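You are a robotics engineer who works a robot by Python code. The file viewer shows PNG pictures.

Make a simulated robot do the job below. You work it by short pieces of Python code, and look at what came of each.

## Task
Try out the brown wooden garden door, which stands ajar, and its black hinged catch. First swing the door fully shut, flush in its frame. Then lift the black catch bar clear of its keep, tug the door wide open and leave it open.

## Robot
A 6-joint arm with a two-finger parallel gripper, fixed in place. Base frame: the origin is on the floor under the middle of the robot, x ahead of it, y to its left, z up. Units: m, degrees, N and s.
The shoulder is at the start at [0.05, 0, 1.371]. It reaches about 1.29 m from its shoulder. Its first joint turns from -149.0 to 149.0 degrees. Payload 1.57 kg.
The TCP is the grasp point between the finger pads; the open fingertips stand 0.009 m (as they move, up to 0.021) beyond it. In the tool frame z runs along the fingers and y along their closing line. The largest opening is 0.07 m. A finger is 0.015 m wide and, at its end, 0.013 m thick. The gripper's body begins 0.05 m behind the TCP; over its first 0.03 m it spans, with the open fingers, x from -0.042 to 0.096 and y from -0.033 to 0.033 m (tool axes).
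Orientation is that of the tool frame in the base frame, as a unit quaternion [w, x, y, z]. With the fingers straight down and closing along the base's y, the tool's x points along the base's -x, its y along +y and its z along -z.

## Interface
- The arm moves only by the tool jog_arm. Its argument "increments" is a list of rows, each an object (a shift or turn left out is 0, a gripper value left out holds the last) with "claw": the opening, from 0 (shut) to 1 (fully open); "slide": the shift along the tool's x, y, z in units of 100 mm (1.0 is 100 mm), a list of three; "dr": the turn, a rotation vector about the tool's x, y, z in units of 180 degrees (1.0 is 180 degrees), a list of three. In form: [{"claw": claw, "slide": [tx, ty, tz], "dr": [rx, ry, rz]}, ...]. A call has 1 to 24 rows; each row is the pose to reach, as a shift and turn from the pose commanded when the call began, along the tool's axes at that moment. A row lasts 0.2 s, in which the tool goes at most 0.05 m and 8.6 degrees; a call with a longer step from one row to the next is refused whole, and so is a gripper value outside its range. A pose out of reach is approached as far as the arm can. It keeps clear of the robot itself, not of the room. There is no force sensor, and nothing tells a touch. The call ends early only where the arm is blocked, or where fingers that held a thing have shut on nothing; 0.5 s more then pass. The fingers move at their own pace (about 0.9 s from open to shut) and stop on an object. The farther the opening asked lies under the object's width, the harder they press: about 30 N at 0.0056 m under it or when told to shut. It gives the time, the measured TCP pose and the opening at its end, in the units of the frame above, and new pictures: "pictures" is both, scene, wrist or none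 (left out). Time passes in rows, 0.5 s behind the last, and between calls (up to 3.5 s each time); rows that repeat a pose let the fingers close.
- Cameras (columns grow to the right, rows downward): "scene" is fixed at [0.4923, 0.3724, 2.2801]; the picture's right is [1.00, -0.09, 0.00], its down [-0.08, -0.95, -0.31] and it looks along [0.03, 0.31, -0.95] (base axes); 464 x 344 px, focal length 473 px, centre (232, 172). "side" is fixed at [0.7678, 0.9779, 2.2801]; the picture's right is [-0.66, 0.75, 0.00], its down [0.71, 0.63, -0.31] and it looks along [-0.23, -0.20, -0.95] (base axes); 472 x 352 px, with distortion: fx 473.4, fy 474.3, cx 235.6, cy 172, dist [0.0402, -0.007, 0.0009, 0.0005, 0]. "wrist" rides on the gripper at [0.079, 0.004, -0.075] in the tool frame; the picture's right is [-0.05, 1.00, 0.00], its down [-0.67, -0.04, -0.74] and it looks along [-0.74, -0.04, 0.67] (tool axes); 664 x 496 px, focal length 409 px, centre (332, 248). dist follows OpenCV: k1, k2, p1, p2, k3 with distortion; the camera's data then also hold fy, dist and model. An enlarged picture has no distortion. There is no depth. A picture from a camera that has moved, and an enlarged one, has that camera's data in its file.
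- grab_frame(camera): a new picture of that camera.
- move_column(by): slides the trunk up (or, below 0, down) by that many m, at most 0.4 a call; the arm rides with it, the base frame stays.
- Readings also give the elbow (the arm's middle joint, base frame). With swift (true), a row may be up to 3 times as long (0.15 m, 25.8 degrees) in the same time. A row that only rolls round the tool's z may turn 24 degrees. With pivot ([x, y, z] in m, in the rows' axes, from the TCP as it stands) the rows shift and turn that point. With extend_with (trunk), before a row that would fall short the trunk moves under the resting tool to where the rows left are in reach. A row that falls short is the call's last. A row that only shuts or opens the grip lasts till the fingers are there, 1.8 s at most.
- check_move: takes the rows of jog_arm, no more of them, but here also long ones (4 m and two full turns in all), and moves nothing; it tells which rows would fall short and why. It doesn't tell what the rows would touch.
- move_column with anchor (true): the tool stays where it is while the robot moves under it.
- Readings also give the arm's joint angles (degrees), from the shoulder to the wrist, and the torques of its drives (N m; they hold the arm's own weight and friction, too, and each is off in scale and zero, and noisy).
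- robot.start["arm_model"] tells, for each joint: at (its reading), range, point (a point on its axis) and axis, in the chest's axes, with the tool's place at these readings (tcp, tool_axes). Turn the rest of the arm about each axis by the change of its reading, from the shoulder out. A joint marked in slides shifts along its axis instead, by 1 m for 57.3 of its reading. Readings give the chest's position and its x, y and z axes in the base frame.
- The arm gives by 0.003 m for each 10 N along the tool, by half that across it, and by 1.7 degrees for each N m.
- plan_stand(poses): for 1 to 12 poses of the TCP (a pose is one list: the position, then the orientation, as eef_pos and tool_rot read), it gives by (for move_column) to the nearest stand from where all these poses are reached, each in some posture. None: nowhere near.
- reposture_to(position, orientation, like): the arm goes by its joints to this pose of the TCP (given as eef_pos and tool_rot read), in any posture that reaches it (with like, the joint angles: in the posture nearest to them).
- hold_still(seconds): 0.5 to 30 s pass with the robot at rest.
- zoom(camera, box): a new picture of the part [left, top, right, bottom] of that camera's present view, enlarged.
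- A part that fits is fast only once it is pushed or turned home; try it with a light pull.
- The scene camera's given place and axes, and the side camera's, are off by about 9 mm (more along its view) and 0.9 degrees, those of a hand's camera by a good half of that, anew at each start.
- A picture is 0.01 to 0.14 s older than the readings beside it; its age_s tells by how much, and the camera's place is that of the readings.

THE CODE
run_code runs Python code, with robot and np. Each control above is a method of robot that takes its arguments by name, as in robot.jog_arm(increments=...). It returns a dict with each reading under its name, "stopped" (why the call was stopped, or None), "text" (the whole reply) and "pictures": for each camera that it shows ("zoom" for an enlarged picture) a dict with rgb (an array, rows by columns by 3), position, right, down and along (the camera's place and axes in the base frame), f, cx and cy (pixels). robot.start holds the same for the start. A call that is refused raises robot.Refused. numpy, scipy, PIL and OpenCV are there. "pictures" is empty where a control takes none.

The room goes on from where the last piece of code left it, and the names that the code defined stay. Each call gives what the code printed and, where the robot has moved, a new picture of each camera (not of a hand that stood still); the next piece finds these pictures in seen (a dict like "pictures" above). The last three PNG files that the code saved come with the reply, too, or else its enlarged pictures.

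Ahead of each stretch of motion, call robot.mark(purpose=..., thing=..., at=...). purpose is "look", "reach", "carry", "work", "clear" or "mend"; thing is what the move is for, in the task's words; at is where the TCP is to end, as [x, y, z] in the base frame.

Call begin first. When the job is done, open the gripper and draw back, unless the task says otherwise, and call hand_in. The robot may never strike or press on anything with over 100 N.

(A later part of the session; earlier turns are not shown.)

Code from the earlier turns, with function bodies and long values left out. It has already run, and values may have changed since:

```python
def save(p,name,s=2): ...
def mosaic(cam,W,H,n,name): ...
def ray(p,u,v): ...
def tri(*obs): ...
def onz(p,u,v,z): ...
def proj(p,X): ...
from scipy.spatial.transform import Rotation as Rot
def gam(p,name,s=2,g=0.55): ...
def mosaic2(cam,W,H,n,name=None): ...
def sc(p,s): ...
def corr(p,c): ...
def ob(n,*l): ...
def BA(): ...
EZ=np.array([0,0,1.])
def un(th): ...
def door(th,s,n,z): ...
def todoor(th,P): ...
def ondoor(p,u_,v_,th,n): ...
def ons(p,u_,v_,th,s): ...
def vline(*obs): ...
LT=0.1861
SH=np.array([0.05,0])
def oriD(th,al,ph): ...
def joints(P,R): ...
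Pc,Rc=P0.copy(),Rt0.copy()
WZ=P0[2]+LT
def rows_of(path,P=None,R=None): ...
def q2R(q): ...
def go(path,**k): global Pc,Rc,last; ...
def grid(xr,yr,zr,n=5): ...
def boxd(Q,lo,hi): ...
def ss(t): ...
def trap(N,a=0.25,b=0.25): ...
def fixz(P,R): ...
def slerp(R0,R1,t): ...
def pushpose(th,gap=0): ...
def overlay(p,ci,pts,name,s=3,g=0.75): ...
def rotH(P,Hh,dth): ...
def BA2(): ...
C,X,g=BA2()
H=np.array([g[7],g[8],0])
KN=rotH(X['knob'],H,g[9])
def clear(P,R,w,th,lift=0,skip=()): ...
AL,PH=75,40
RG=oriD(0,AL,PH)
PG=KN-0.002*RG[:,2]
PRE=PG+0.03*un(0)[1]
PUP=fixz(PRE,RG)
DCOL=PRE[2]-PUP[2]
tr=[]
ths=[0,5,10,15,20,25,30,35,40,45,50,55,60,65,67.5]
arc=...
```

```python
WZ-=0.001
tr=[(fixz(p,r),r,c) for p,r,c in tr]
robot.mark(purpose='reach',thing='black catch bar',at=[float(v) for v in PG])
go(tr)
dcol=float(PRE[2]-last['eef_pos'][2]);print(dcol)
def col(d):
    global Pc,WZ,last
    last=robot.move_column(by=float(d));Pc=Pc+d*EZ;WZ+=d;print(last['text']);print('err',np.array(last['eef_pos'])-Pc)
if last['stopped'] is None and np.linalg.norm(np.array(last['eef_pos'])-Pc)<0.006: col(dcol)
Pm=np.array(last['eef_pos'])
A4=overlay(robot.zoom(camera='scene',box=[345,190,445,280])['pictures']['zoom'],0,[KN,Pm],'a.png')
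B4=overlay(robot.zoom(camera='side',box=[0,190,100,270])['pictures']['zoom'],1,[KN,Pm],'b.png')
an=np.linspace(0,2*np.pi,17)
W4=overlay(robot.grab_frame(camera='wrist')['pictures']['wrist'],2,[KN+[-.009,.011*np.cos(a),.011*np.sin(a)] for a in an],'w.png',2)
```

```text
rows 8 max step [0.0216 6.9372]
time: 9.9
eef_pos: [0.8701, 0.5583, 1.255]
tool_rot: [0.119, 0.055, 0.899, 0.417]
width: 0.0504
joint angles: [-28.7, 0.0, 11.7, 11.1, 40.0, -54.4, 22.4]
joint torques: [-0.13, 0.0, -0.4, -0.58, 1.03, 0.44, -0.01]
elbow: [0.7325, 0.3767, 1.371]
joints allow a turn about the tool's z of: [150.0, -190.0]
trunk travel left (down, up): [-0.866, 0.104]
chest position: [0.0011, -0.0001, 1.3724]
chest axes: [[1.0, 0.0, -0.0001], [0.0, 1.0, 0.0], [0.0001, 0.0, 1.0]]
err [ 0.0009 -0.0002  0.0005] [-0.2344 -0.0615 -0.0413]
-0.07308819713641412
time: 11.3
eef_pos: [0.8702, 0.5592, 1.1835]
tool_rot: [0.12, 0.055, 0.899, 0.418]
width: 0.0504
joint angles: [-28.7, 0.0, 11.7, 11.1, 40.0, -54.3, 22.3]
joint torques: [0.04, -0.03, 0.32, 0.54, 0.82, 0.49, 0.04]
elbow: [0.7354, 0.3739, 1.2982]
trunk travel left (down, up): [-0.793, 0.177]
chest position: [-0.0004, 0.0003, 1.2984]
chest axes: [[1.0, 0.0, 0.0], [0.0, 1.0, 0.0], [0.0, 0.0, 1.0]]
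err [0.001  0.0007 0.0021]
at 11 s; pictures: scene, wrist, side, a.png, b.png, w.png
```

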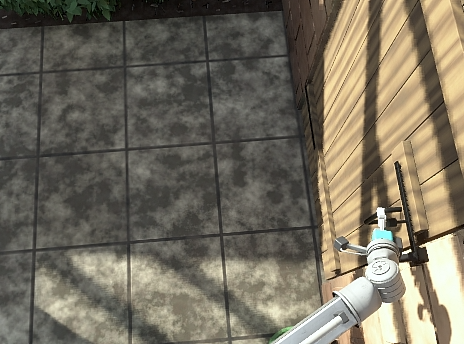

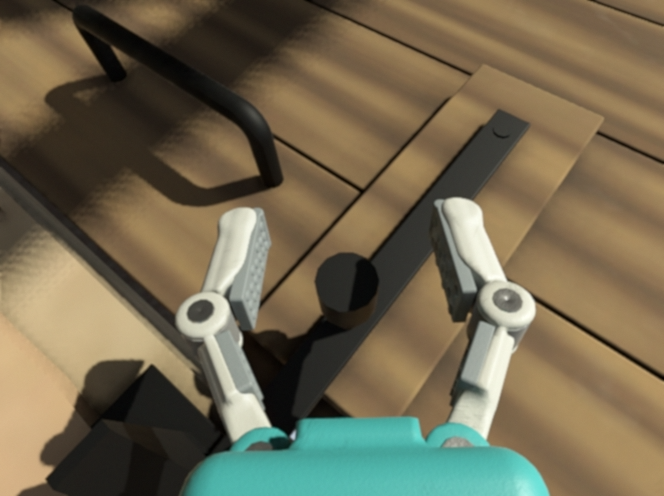

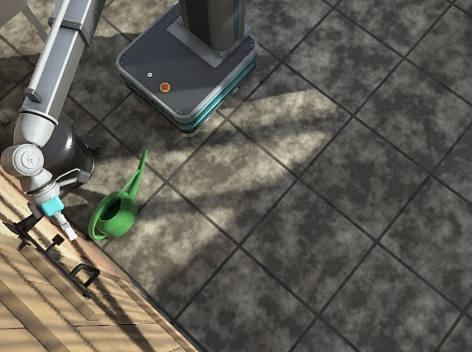

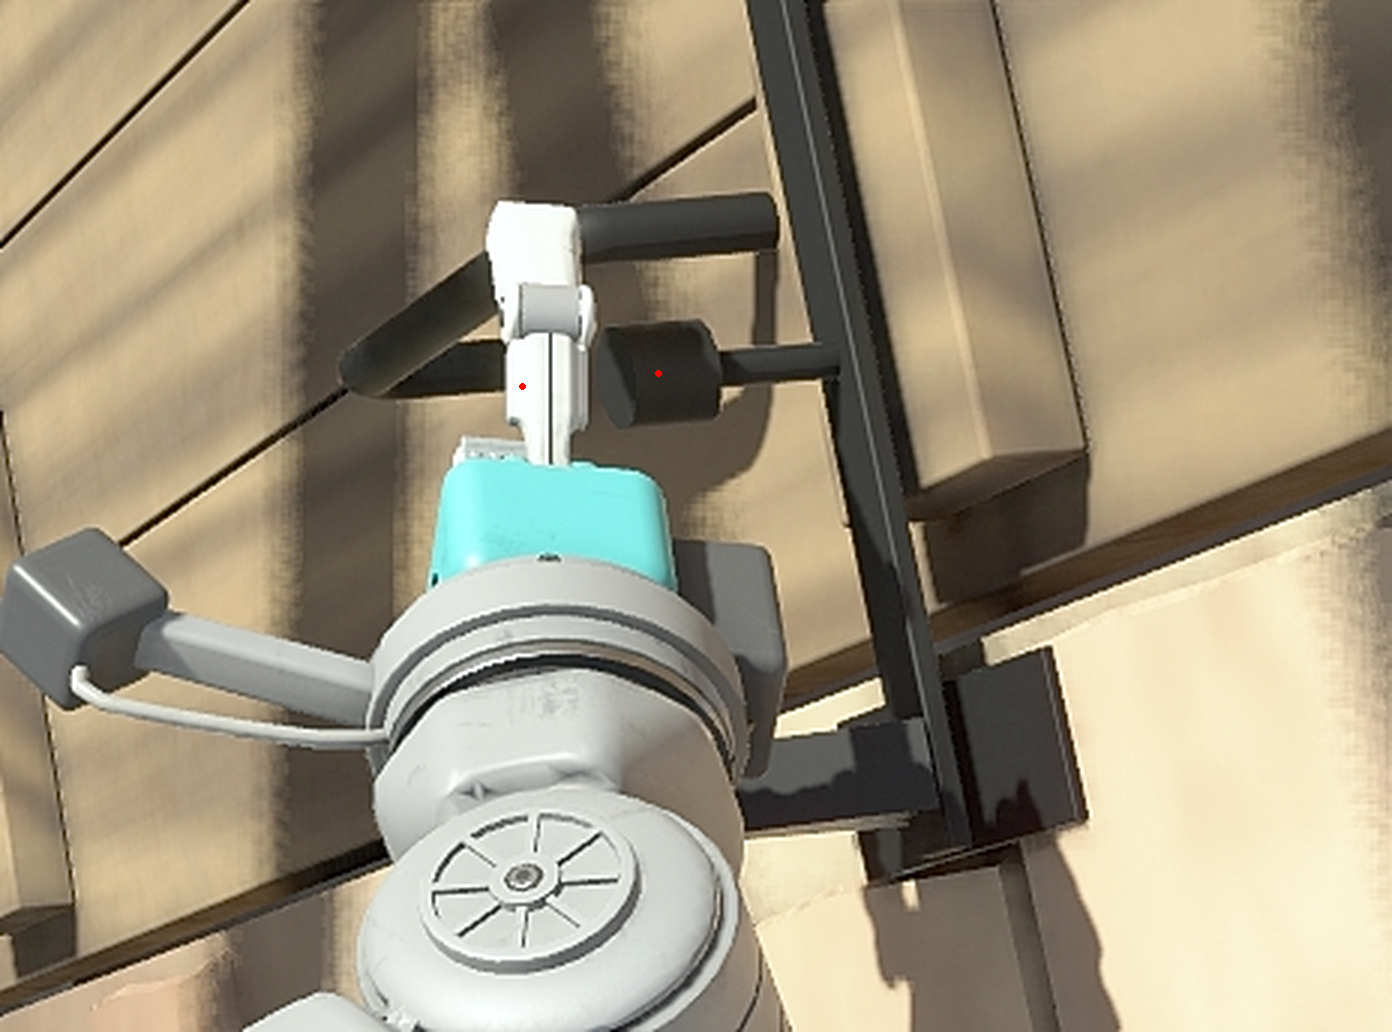

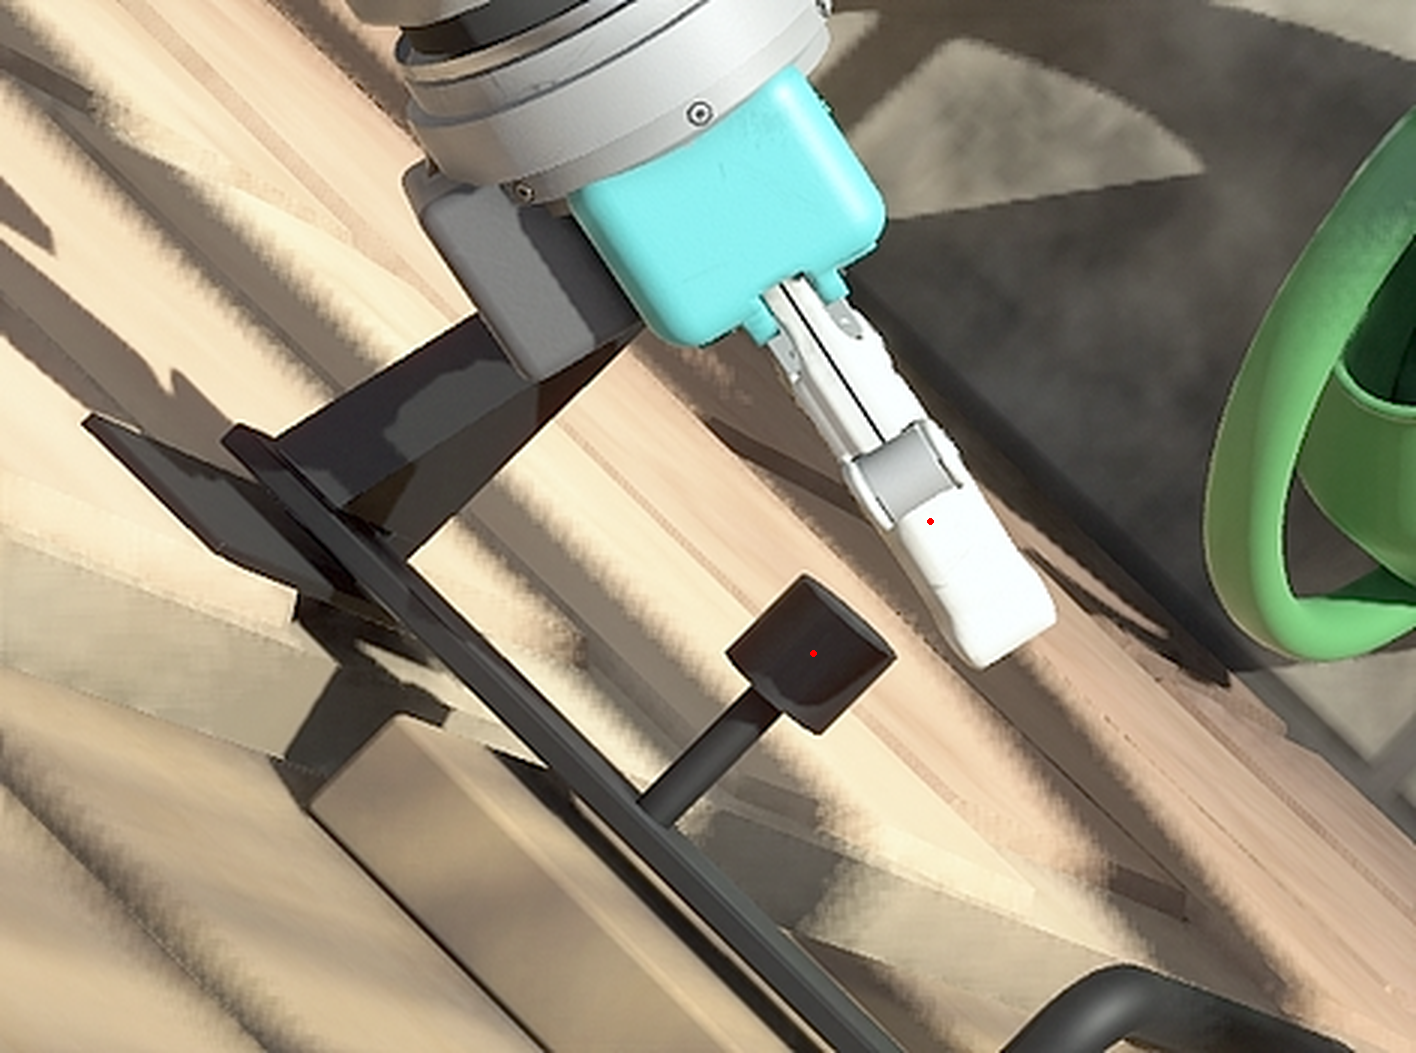

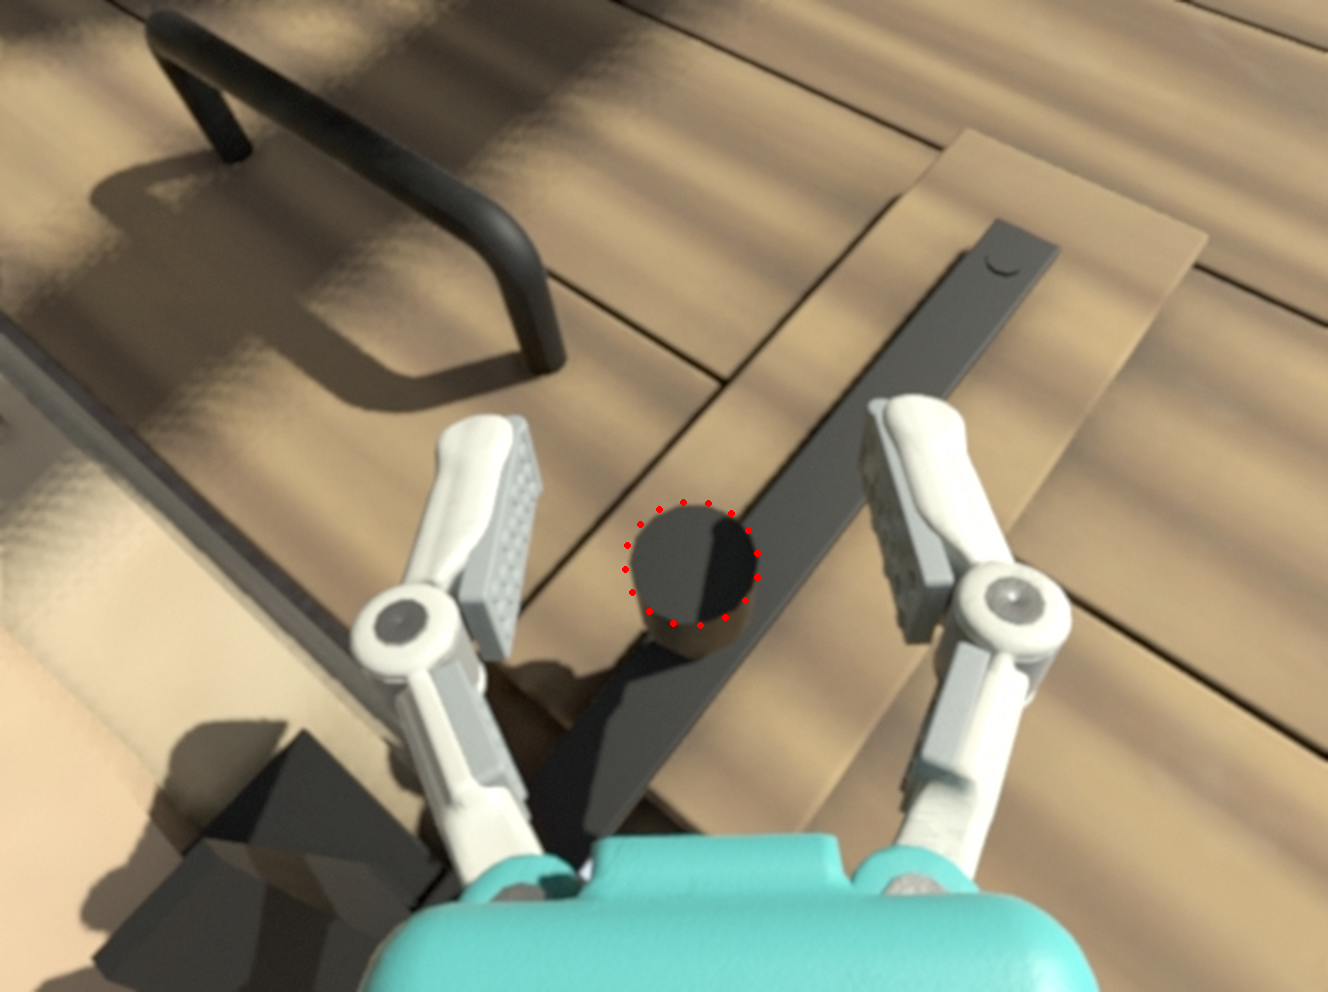

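```python
def fit(path,rng=(0,-.0005,.0005,-.001,.001,-.0015,.0015,-.002,.002)):
    import io,contextlib
    ok=[]
    for dz in rng:
        with contextlib.redirect_stdout(io.StringIO()):
            t=robot.check_move(increments=rows_of([(p+dz*EZ,r,c) for p,r,c in path]))['text']
        if t.startswith('every'):ok.append(dz)
    print('ok dz',sorted(ok), '' if ok else t)
    assert ok
    dz=sorted(ok)[len(ok)//2]
    return [(p+dz*EZ,r,c) for p,r,c in path],dz
dP=np.array([0.0295,-0.0015,0])
path=[(Pc+dP*t,Rc,c) for t,c in[(.25,.72),(.7,.66),(1,.55),(1,.2)]]
path,dz=fit(path);WZ+=dz
go(path)
print('width',last['width'])
PGRIP=np.array(last['eef_pos'])
if 0.017<last['width']<0.024:
    robot.mark(purpose='work',thing='black catch bar',at=[float(v) for v in PGRIP+0.02*EZ])
    col(0.02)
A5=overlay(robot.zoom(camera='scene',box=[345,190,445,280])['pictures']['zoom'],0,[KN+.02*EZ],'a.png')
B5=overlay(robot.zoom(camera='side',box=[0,190,100,270])['pictures']['zoom'],1,[KN+.02*EZ],'b.png')
W5=overlay(robot.grab_frame(camera='wrist')['pictures']['wrist'],2,[KN+[-.009,.011*np.cos(a)+.0015,.02+.011*np.sin(a)] for a in an],'w.png',2)
```

```text
ok dz [-0.002, -0.0015, -0.001, -0.0005, 0, 0.0005, 0.001, 0.0015, 0.002] 
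rows 4 max step [0.0133 0.    ]
time: 13.3
eef_pos: [0.8998, 0.5586, 1.182]
tool_rot: [0.119, 0.055, 0.899, 0.417]
width: 0.0213
joint angles: [-27.7, 0.0, 12.5, 11.9, 40.5, -54.9, 21.5]
joint torques: [-0.18, 0.03, 1.56, 1.21, 1.17, 0.72, 0.03]
elbow: [0.7619, 0.3742, 1.2996]
joints allow a turn about the tool's z of: [150.0, -190.0]
trunk travel left (down, up): [-0.793, 0.177]
chest position: [-0.0003, 0.0004, 1.2984]
chest axes: [[1.0, 0.0, -0.0002], [0.0, 1.0, 0.0], [0.0002, 0.0, 1.0]]
err [0.0011 0.0016 0.0006] [-0.2344 -0.0615 -0.0413]
width 0.0213
time: 14.1
eef_pos: [0.8993, 0.5589, 1.2012]
tool_rot: [0.119, 0.054, 0.902, 0.413]
width: 0.0213
joint angles: [-27.8, 0.0, 12.5, 11.9, 39.8, -55.2, 21.6]
joint torques: [0.61, 0.0, 2.48, 2.34, 1.93, 1.28, 0.11]
elbow: [0.7623, 0.3759, 1.3152]
trunk travel left (down, up): [-0.813, 0.157]
chest position: [0.0009, -0.0002, 1.3182]
chest axes: [[1.0, 0.0, -0.0002], [0.0, 1.0, -0.0002], [0.0002, 0.0002, 1.0]]
err [ 0.0006  0.0019 -0.0002]
at 14 s; pictures: scene, wrist, side, a.png, b.png, w.png
```

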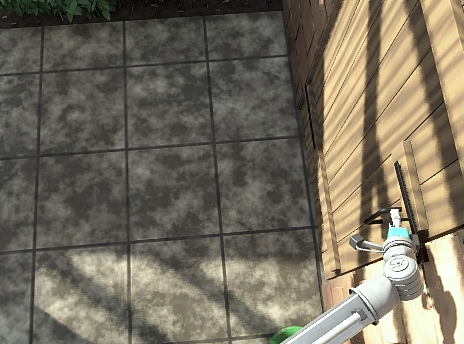

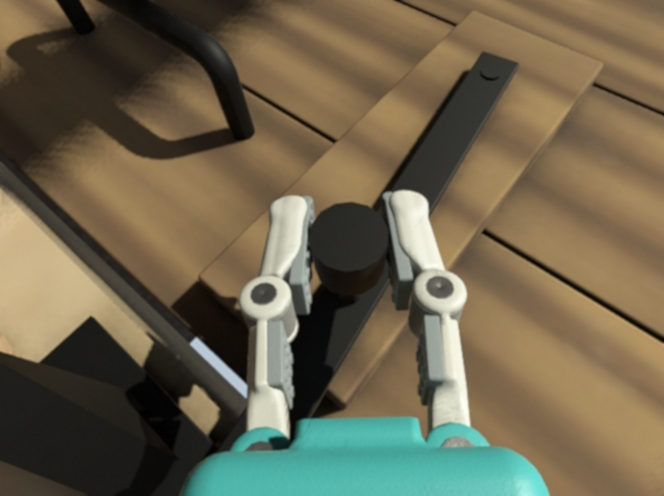

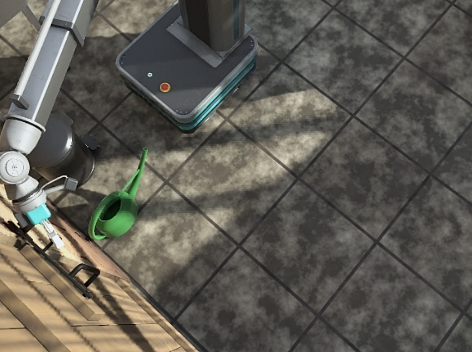

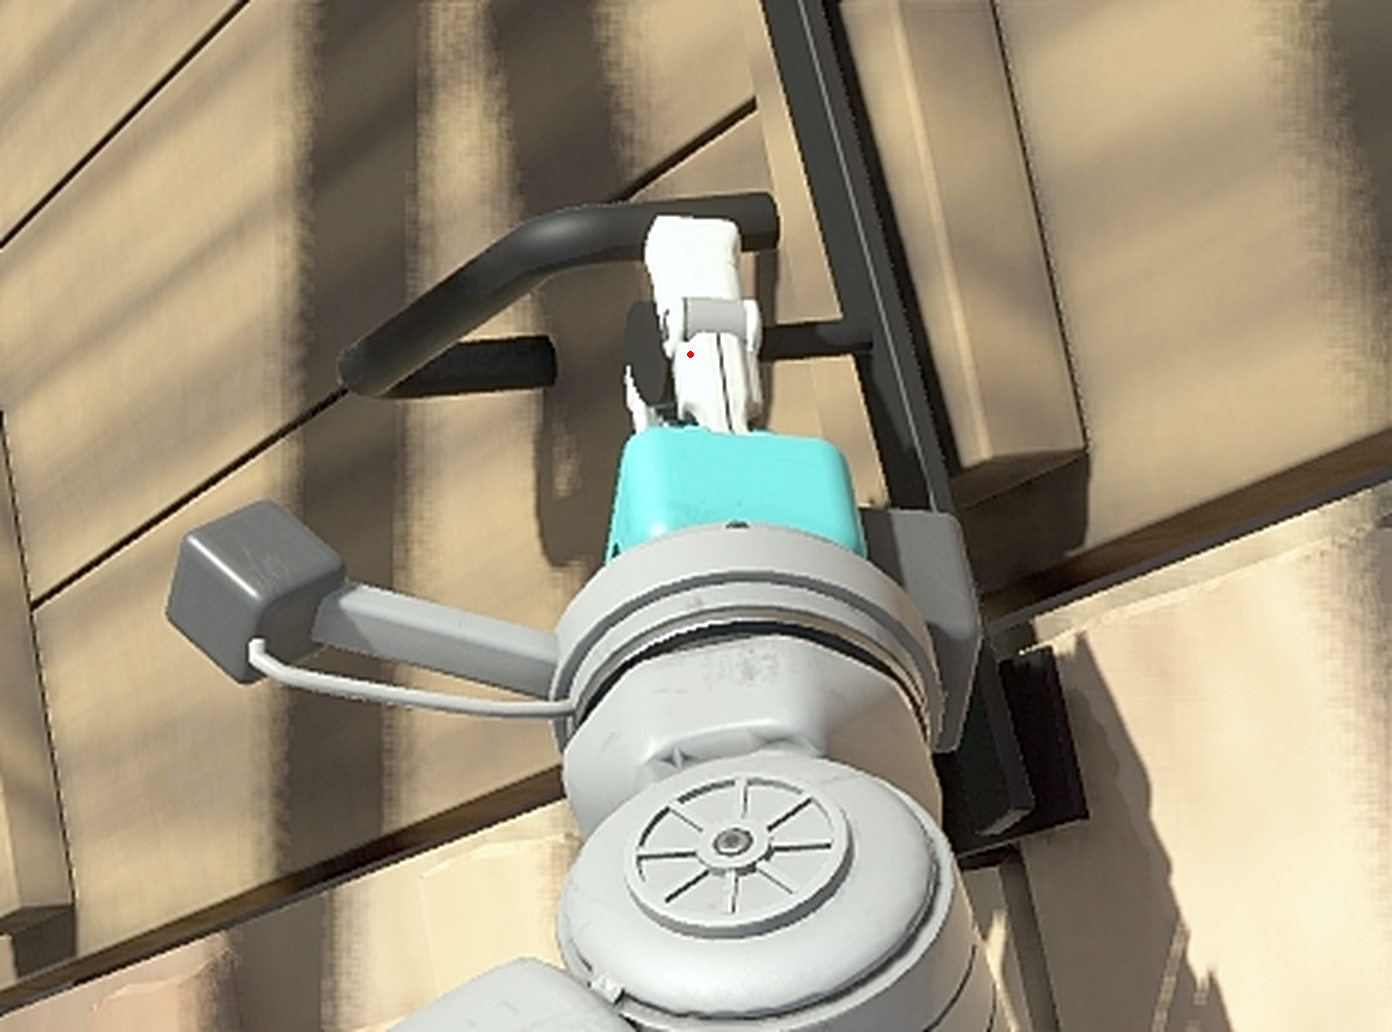

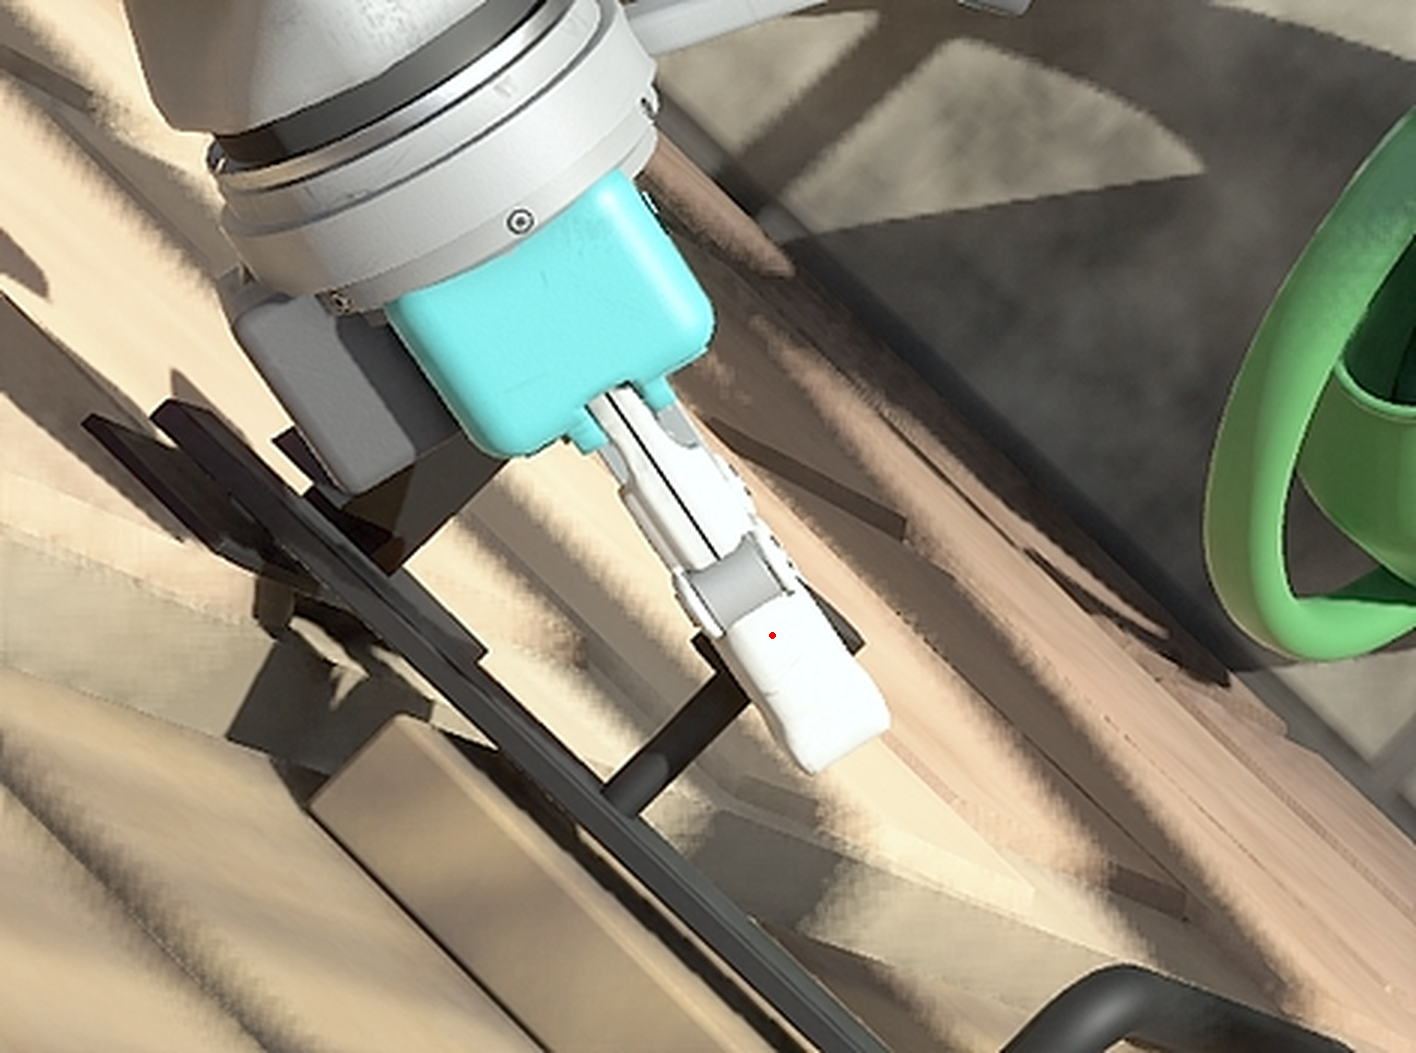

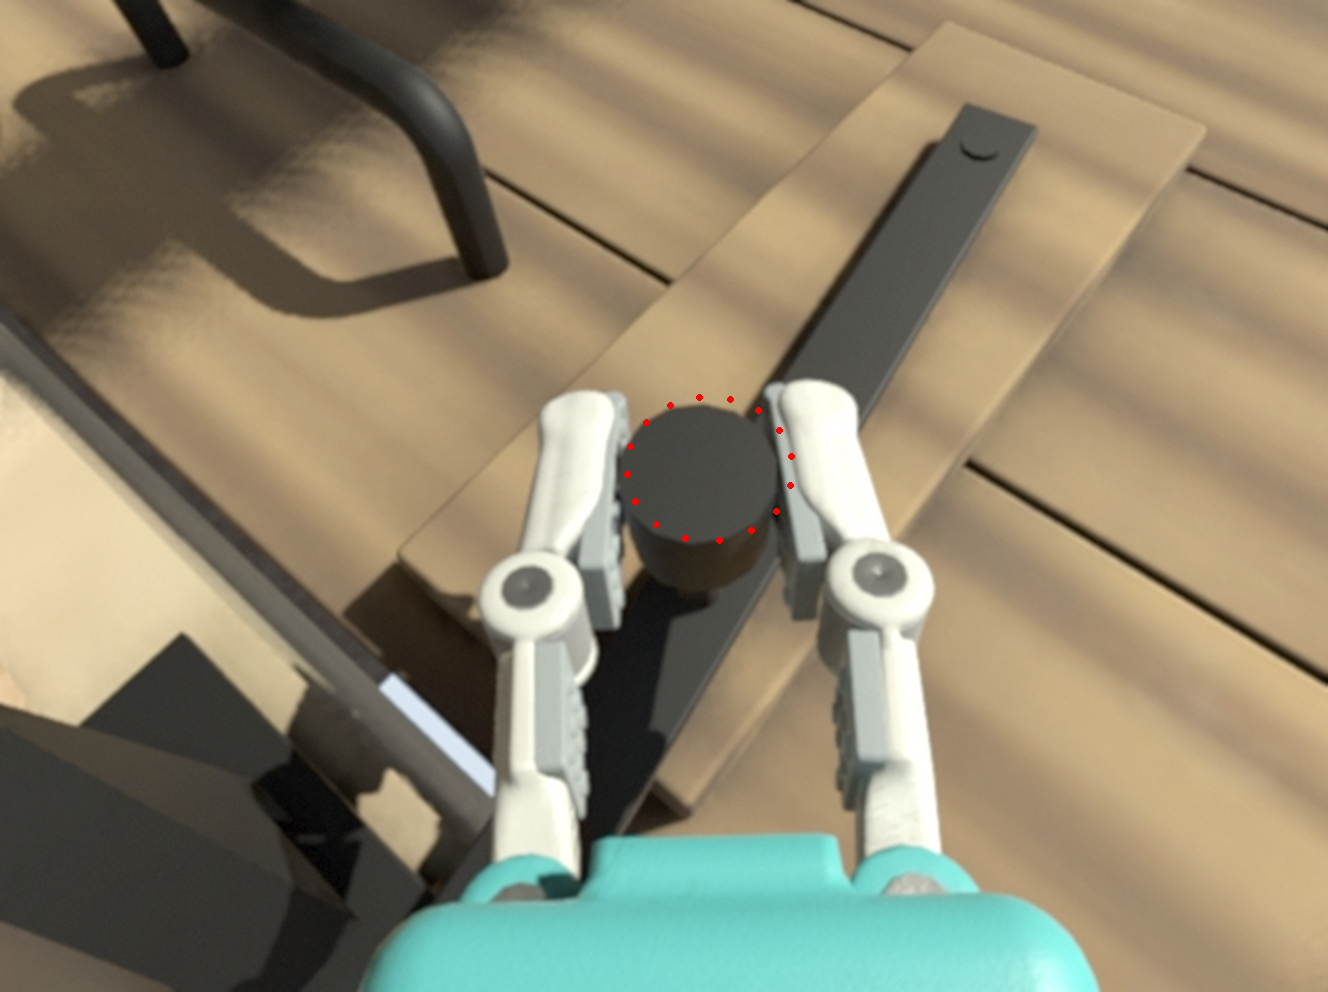

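```python
tipup=tri((corr(A5,C[0]),1022,812),(corr(B5,C[1]),160,410));print('bar tip top',tipup)
clr=(tipup[0][2]-X['tip2'][2])*(0.9004-.69)/(0.926-.69)+1.171-1.1926;print('clear of keep by',clr)
assert clr>0.003
H=np.array([0.9412,1.3875,0])
Pg0,Rg0=Pc+np.array([0,0.001,0]),Rc.copy()
THE=67.4
print(joints(rotH(Pg0,H,-THE),Rot.from_rotvec([0,0,-np.radians(THE)]).as_matrix()@Rg0))
arc=[(rotH(Pg0,H,-THE*t),Rot.from_rotvec([0,0,-np.radians(THE*t)]).as_matrix()@Rg0,None) for t in trap(24,.17,.17)]
arc,dz=fit(arc);WZ+=dz
robot.mark(purpose='work',thing='garden door',at=[float(v) for v in arc[-1][0]])
go(arc);
```

```text
bar tip top (array([0.9399, 0.4614, 1.2203]), [0.0, 0.0])
clear of keep by 0.00561169415852758
[-91.9055   1.1001   1.3169 -51.6107 -88.8904 166.868 ]
ok dz [-0.001] 
rows 24 max step [0.049  3.3835]
time: 19.2
eef_pos: [0.1605, 1.1092, 1.2019]
tool_rot: [0.33, 0.547, 0.716, 0.282]
width: 0.0217
joint angles: [-91.9, 0.0, 18.0, 17.6, -51.6, -89.0, 167.1]
joint torques: [-5.35, -0.03, -3.9, -3.85, -0.3, -0.36, -0.11]
elbow: [0.0164, 0.9999, 1.3188]
joints allow a turn about the tool's z of: [0.0, 0.0]
trunk travel left (down, up): [-0.813, 0.157]
chest position: [0.0004, -0.0004, 1.3177]
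chest axes: [[1.0, 0.0, -0.0007], [0.0, 1.0, -0.0007], [0.0007, 0.0007, 1.0]]
err [0.0014 0.0013 0.0015] [ 0.1051  0.1801 -0.2757]
at 19 s; pictures: scene, wrist, side
```

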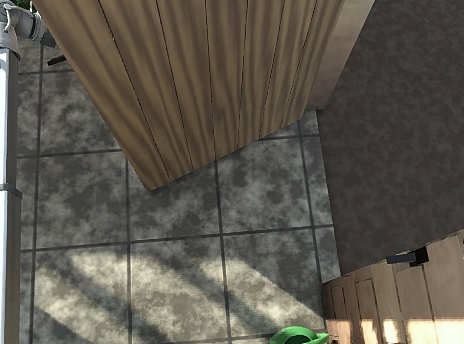

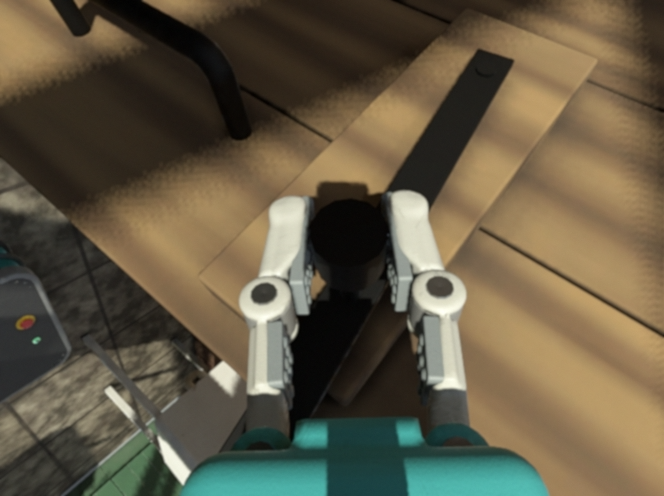

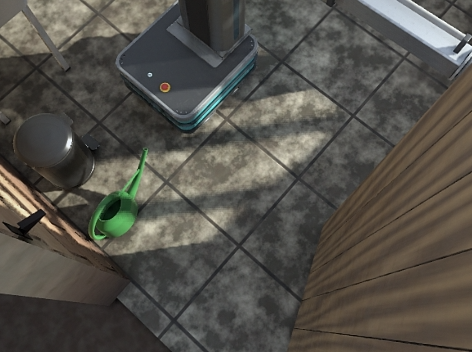

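```python
A6=overlay(robot.zoom(camera='scene',box=[120,70,340,235])['pictures']['zoom'],0,[door(67.3,s,-.05,.03) for s in(0,.3,.6,.873)],'a.png')
def retreat(P,R,N=9):
    W=P-LT*R[:,2];a=np.r_[W[:2]-SH,0];r0=np.linalg.norm(a);a/=r0;out=[]
    for t in trap(N,.45,.3):
        Rz=Rot.from_rotvec([0,0,np.radians(11*t)]).as_matrix()
        Rr=Rot.from_rotvec(a*np.radians(-11*(1-(1-t)**4))).as_matrix()
        r=r0-0.09*max(0,(t-.2)/.8)**1.6
        R2=Rz@Rr@R;W2_=np.r_[SH,W[2]]+Rz@a*r
        out.append((W2_+LT*R2[:,2],R2,1))
    return out
Hs=H.copy();H=np.array([g[7],g[8],0])
Pd=Pc-0.019*EZ
print(clear(Pd,Rc,.07,67.3))
for P,R,c in retreat(Pd,Rc):print(P,joints(P,R),clear(P,R,.06,67.3))
H=Hs
fit(retreat(Pc,Rc));
```

```text
{'fing': ('knob', 0.022), 'body': ('bar', 0.018), 'wrist': ('bar', 0.084), 'arm': ('bar', 0.075)}
[0.1563 1.1085 1.1838] [-92.1469   1.1001   1.2969 -52.5451 -88.8904 166.868 ] {'fing': ('knob', 0.018), 'body': ('bar', 0.021), 'wrist': ('bar', 0.086), 'arm': ('bar', 0.078)}
[0.1469 1.11   1.1902] [-92.8712   1.1001   1.2969 -54.9939 -88.8904 166.868 ] {'fing': ('knob', 0.019), 'body': ('bar', 0.027), 'wrist': ('bar', 0.093), 'arm': ('bar', 0.085)}
[0.129  1.1121 1.1984] [-94.0783   1.1001   1.2969 -58.0492 -88.8904 166.868 ] {'fing': ('knob', 0.027), 'body': ('bar', 0.037), 'wrist': ('bar', 0.107), 'arm': ('bar', 0.1)}
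[0.1011 1.1082 1.2057] [-95.7683   1.0938   1.2969 -60.6612 -88.8904 166.868 ] {'fing': ('knob', 0.047), 'body': ('bar', 0.046), 'wrist': ('bar', 0.127), 'arm': ('bar', 0.123)}
[0.0675 1.0943 1.2098] [-97.7232   1.0784   1.2969 -62.0688 -88.8904 166.868 ] {'fing': ('bar', 0.051), 'body': ('bar', 0.067), 'wrist': ('bar', 0.151), 'arm': ('bar', 0.151)}
[0.0345 1.073  1.2111] [-99.6788   1.0568   1.2969 -62.5292 -88.8904 166.868 ] {'fing': ('bar', 0.057), 'body': ('bar', 0.095), 'wrist': ('bar', 0.176), 'arm': ('bar', 0.182)}
[0.0061 1.0484 1.2113] [-101.4569    1.0326    1.2969  -62.6074  -88.8904  166.868 ] {'fing': ('bar', 0.071), 'body': ('bar', 0.123), 'wrist': ('bar', 0.202), 'arm': ('bar', 0.21)}
[-0.0102  1.0311  1.2113] [-102.5433    1.016     1.2969  -62.6107  -88.8904  166.868 ] {'fing': ('bar', 0.082), 'body': ('bar', 0.14), 'wrist': ('bar', 0.218), 'arm': ('bar', 0.227)}
[-0.0154  1.025   1.2113] [-102.9055    1.0101    1.2969  -62.6107  -88.8904  166.868 ] {'fing': ('bar', 0.086), 'body': ('bar', 0.145), 'wrist': ('bar', 0.224), 'arm': ('bar', 0.233)}
ok dz [] would fall short: row 7, 8, 9 (row 7: the arm would meet the robot's body; short by 0.031 m and 2.0 degrees; no clear posture reaches the last pose from here; with extend_with the robot looks for a place from which the rows are in reach)
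Traceback (most recent call last):
  File "code20", line 16, in <module>
    fit(retreat(Pc,Rc));
    ~~~^^^^^^^^^^^^^^^^
  File "code18", line 9, in fit
    assert ok
           ^^
AssertionError
at 19 s; pictures: scene, wrist, side, a.png
```

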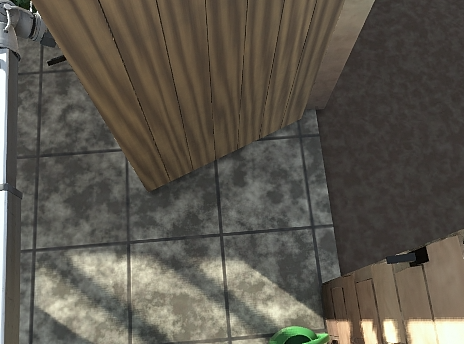

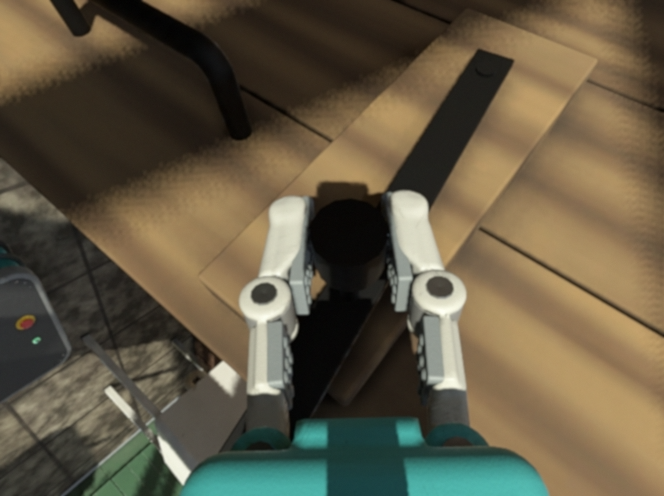

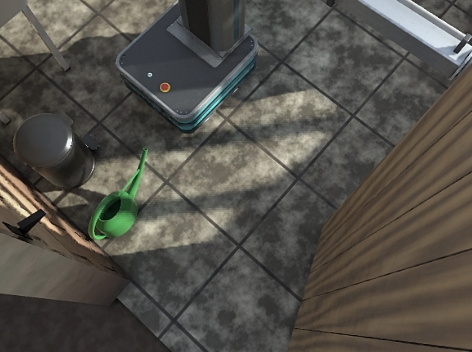

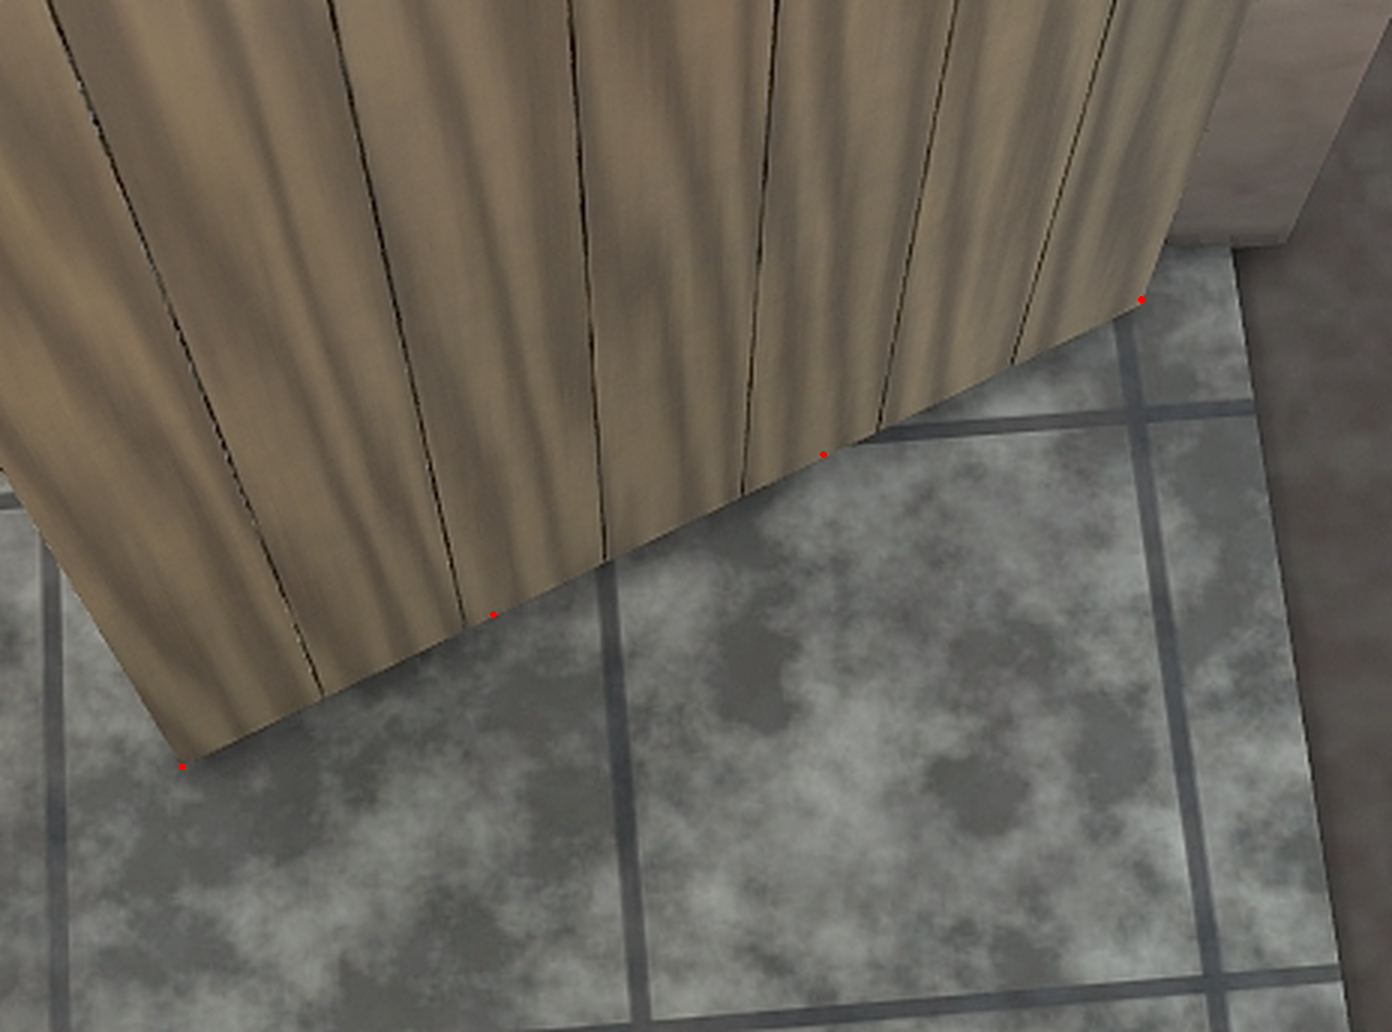

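```python
def retreat(P,R,N=10):
    W=P-LT*R[:,2];a=np.r_[W[:2]-SH,0];r0=np.linalg.norm(a);a/=r0;out=[]
    ax=np.cross(R[:,2],a);ax/=np.linalg.norm(ax)
    for t in trap(N,.45,.3):
        Rz=Rot.from_rotvec([0,0,np.radians(6*(1-(1-t)**2))]).as_matrix()
        Rr=Rot.from_rotvec(a*np.radians(-10*(1-(1-t)**4))).as_matrix()
        Rp=Rot.from_rotvec(ax*np.radians(36*t**1.4)).as_matrix()
        r=r0-0.09*t**1.6
        R2=Rz@Rr@Rp@R;W2_=np.r_[SH,W[2]]+Rz@a*r
        out.append((W2_+LT*R2[:,2],R2,1))
    return out
Hs=H.copy();H=np.array([g[7],g[8],0])
for P,R,c in retreat(Pd,Rc):print(P,joints(P,R),clear(P,R,.07,67.4))
H=Hs
fit(retreat(Pc,Rc));
```

```text
[0.1563 1.1087 1.1831] [-92.1169   1.1      1.2969 -52.3031 -88.7627 166.868 ] {'fing': ('knob', 0.022), 'body': ('bar', 0.019), 'wrist': ('bar', 0.085), 'arm': ('bar', 0.077)}
[0.148  1.1112 1.188 ] [-92.7284   1.0988   1.2969 -54.1659 -88.0011 166.868 ] {'fing': ('knob', 0.023), 'body': ('bar', 0.024), 'wrist': ('bar', 0.09), 'arm': ('bar', 0.084)}
[0.1338 1.1155 1.1948] [-93.6719   1.0953   1.2969 -56.632  -86.123  166.868 ] {'fing': ('knob', 0.029), 'body': ('bar', 0.032), 'wrist': ('bar', 0.099), 'arm': ('bar', 0.095)}
[0.114  1.1211 1.2018] [-94.8333   1.0881   1.2969 -58.989  -82.6974 166.868 ] {'fing': ('knob', 0.043), 'body': ('bar', 0.041), 'wrist': ('bar', 0.111), 'arm': ('bar', 0.109)}
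[0.0903 1.1267 1.2078] [-96.0239   1.0759   1.2969 -60.6272 -77.4843 166.868 ] {'fing': ('knob', 0.064), 'body': ('bar', 0.05), 'wrist': ('bar', 0.124), 'arm': ('bar', 0.126)}
[0.0681 1.1306 1.2124] [-96.9455   1.0604   1.2969 -61.3547 -71.2822 166.868 ] {'fing': ('bar', 0.083), 'body': ('bar', 0.06), 'wrist': ('bar', 0.134), 'arm': ('bar', 0.139)}
[0.0486 1.1322 1.217 ] [-97.5599   1.0421   1.2969 -61.5775 -64.3748 166.868 ] {'fing': ('bar', 0.092), 'body': ('bar', 0.069), 'wrist': ('bar', 0.14), 'arm': ('bar', 0.149)}
[0.0346 1.1316 1.2217] [-97.8372   1.025    1.2969 -61.6094 -58.1491 166.868 ] {'fing': ('bar', 0.099), 'body': ('bar', 0.074), 'wrist': ('bar', 0.143), 'arm': ('bar', 0.153)}
[0.0272 1.1303 1.2251] [-97.9012   1.0139   1.2969 -61.6107 -54.2272 166.868 ] {'fing': ('bar', 0.102), 'body': ('bar', 0.076), 'wrist': ('bar', 0.144), 'arm': ('bar', 0.154)}
[0.025  1.1297 1.2263] [-97.9055   1.0101   1.2969 -61.6107 -52.8904 166.868 ] {'fing': ('bar', 0.103), 'body': ('bar', 0.077), 'wrist': ('bar', 0.144), 'arm': ('bar', 0.154)}
ok dz [0, 0.0005, 0.001, 0.0015, 0.002]
at 19 s; pictures: scene, wrist, side
```

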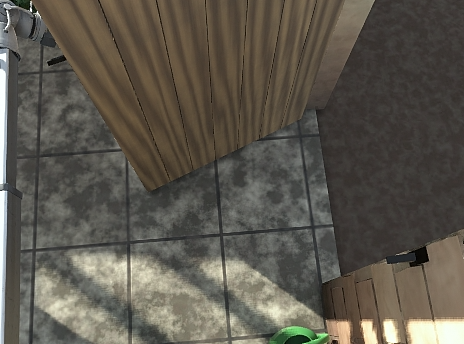

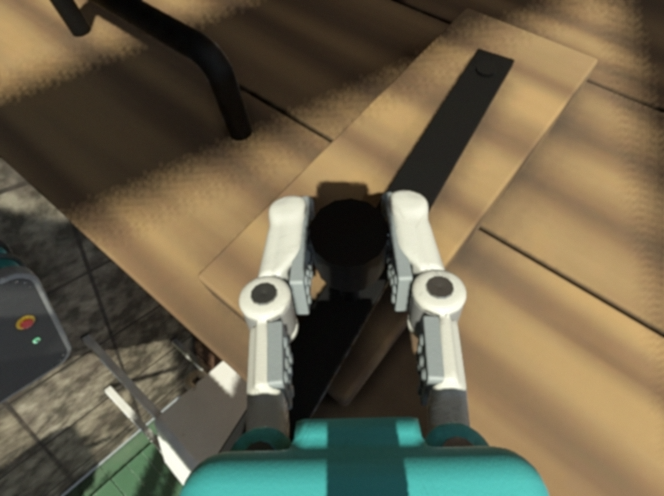

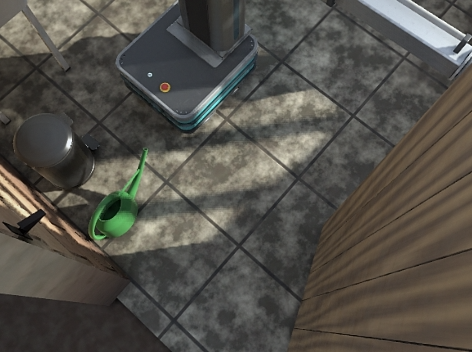

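```python
robot.mark(purpose='work',thing='black catch bar',at=[float(v) for v in Pc-0.019*EZ])
col(-0.019)
ret,dz=fit(retreat(Pc,Rc));WZ+=dz
robot.mark(purpose='clear',thing='garden door',at=[float(v) for v in ret[-1][0]])
go([(Pc.copy(),Rc.copy(),1)]+ret)
A7=overlay(robot.zoom(camera='scene',box=[0,0,340,252])['pictures']['zoom'],0,[door(67.3,s,-.05,.03) for s in(0,.3,.6,.873)],'a.png')
```

```text
time: 20.1
eef_pos: [0.1574, 1.1089, 1.1844]
tool_rot: [0.331, 0.546, 0.715, 0.285]
width: 0.0217
joint angles: [-92.0, 0.0, 18.0, 17.5, -51.9, -88.9, 167.2]
joint torques: [-3.19, 0.0, -0.59, -0.5, -0.6, -0.3, -0.06]
elbow: [0.0147, 0.9986, 1.2974]
trunk travel left (down, up): [-0.794, 0.176]
chest position: [0.0013, 0.0001, 1.2997]
chest axes: [[1.0, 0.0, -0.0003], [0.0, 1.0, -0.0001], [0.0003, 0.0001, 1.0]]
err [-0.0017  0.001   0.003 ]
ok dz [-0.002, -0.0015, -0.001, -0.0005, 0, 0.0005, 0.001, 0.0015, 0.002] 
rows 11 max step [0.025  7.4562]
time: 23.9
eef_pos: [0.0257, 1.128, 1.2284]
tool_rot: [0.173, 0.328, 0.764, 0.529]
width: 0.0694
joint angles: [-97.9, 0.0, 15.4, 14.9, -61.5, -52.9, 166.9]
joint torques: [0.18, -0.01, 0.35, 0.16, -1.19, 0.3, 0.03]
elbow: [-0.0749, 0.8985, 1.2989]
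joints allow a turn about the tool's z of: [0.0, -340.0]
trunk travel left (down, up): [-0.794, 0.176]
chest position: [-0.0004, 0.0015, 1.2994]
chest axes: [[1.0, 0.0, 0.0002], [0.0, 1.0, -0.0001], [-0.0002, 0.0001, 1.0]]
err [ 0.0007 -0.0017  0.0021] [ 0.0304  0.2163 -0.0196]
at 24 s; pictures: scene, wrist, side, a.png
```

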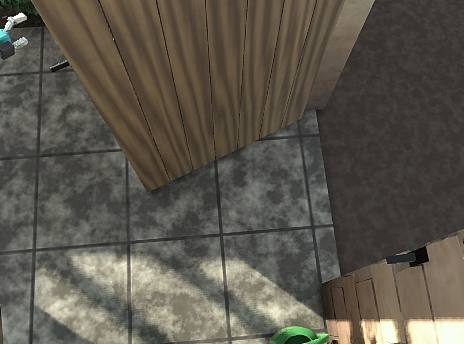

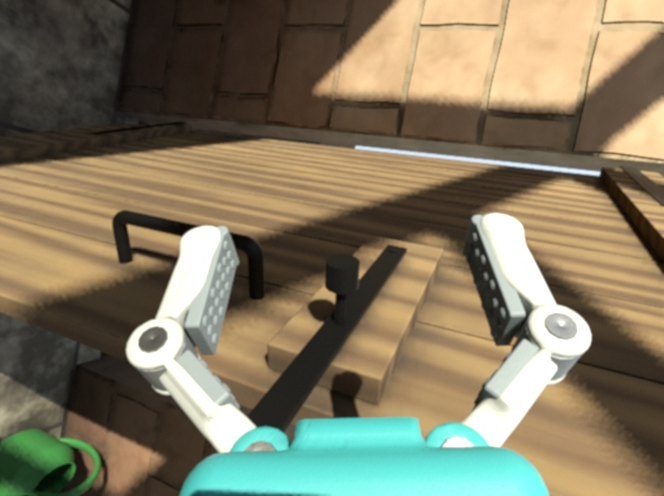

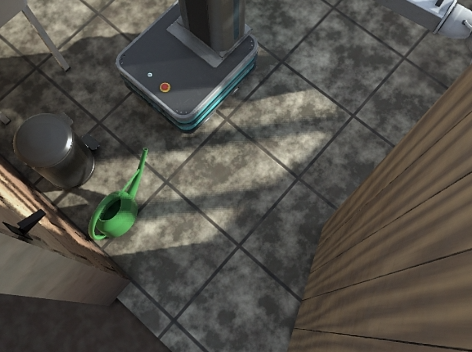

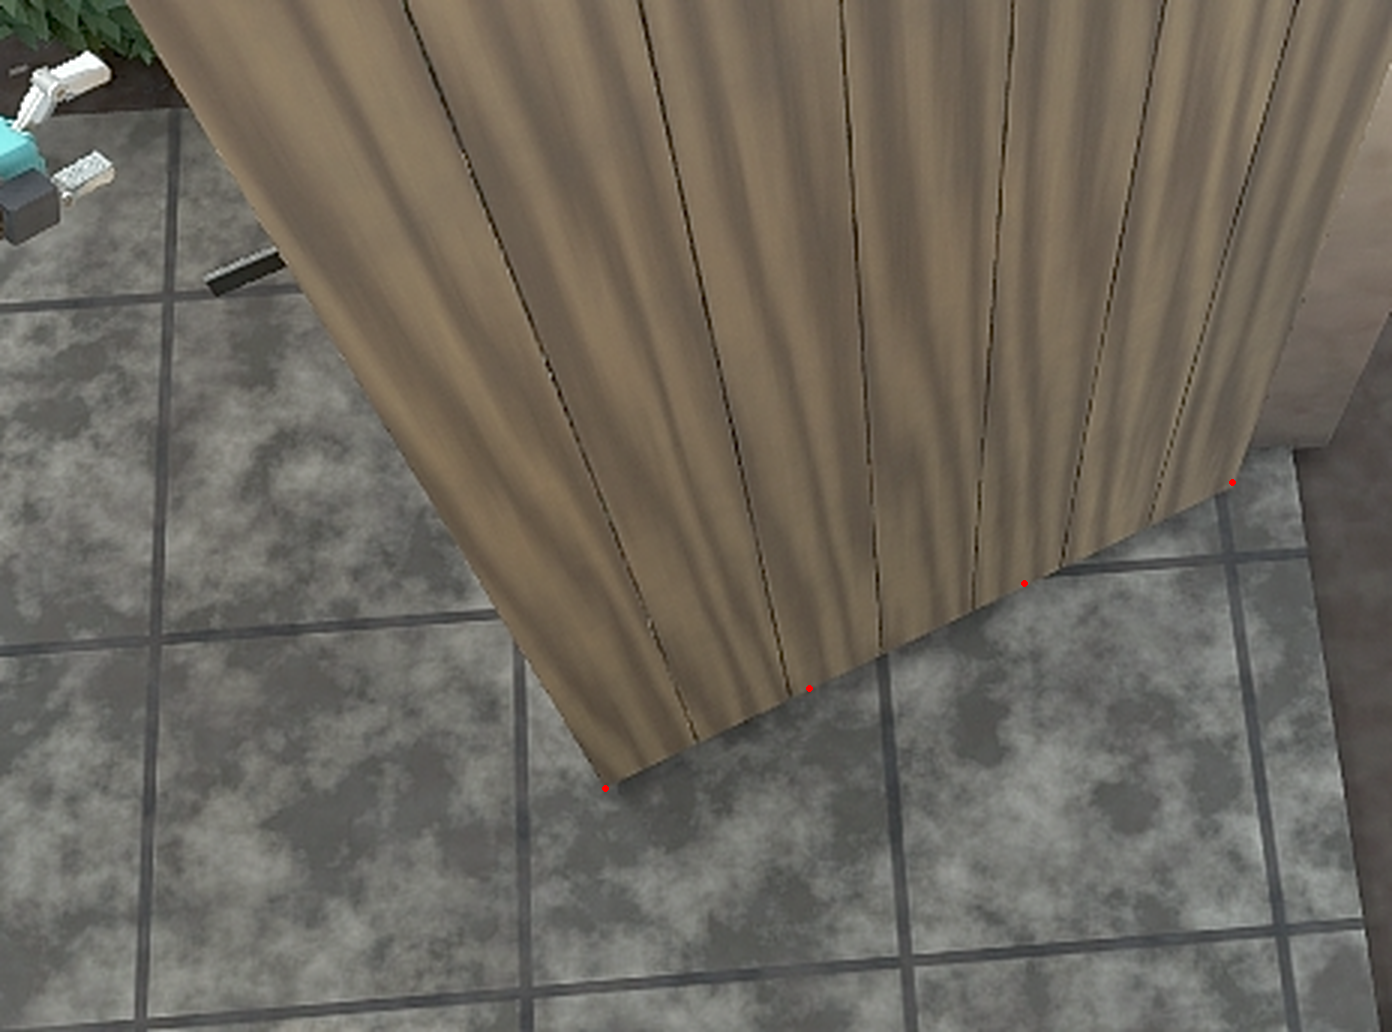

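Request:
hand_in()

```text
Handed in.
```

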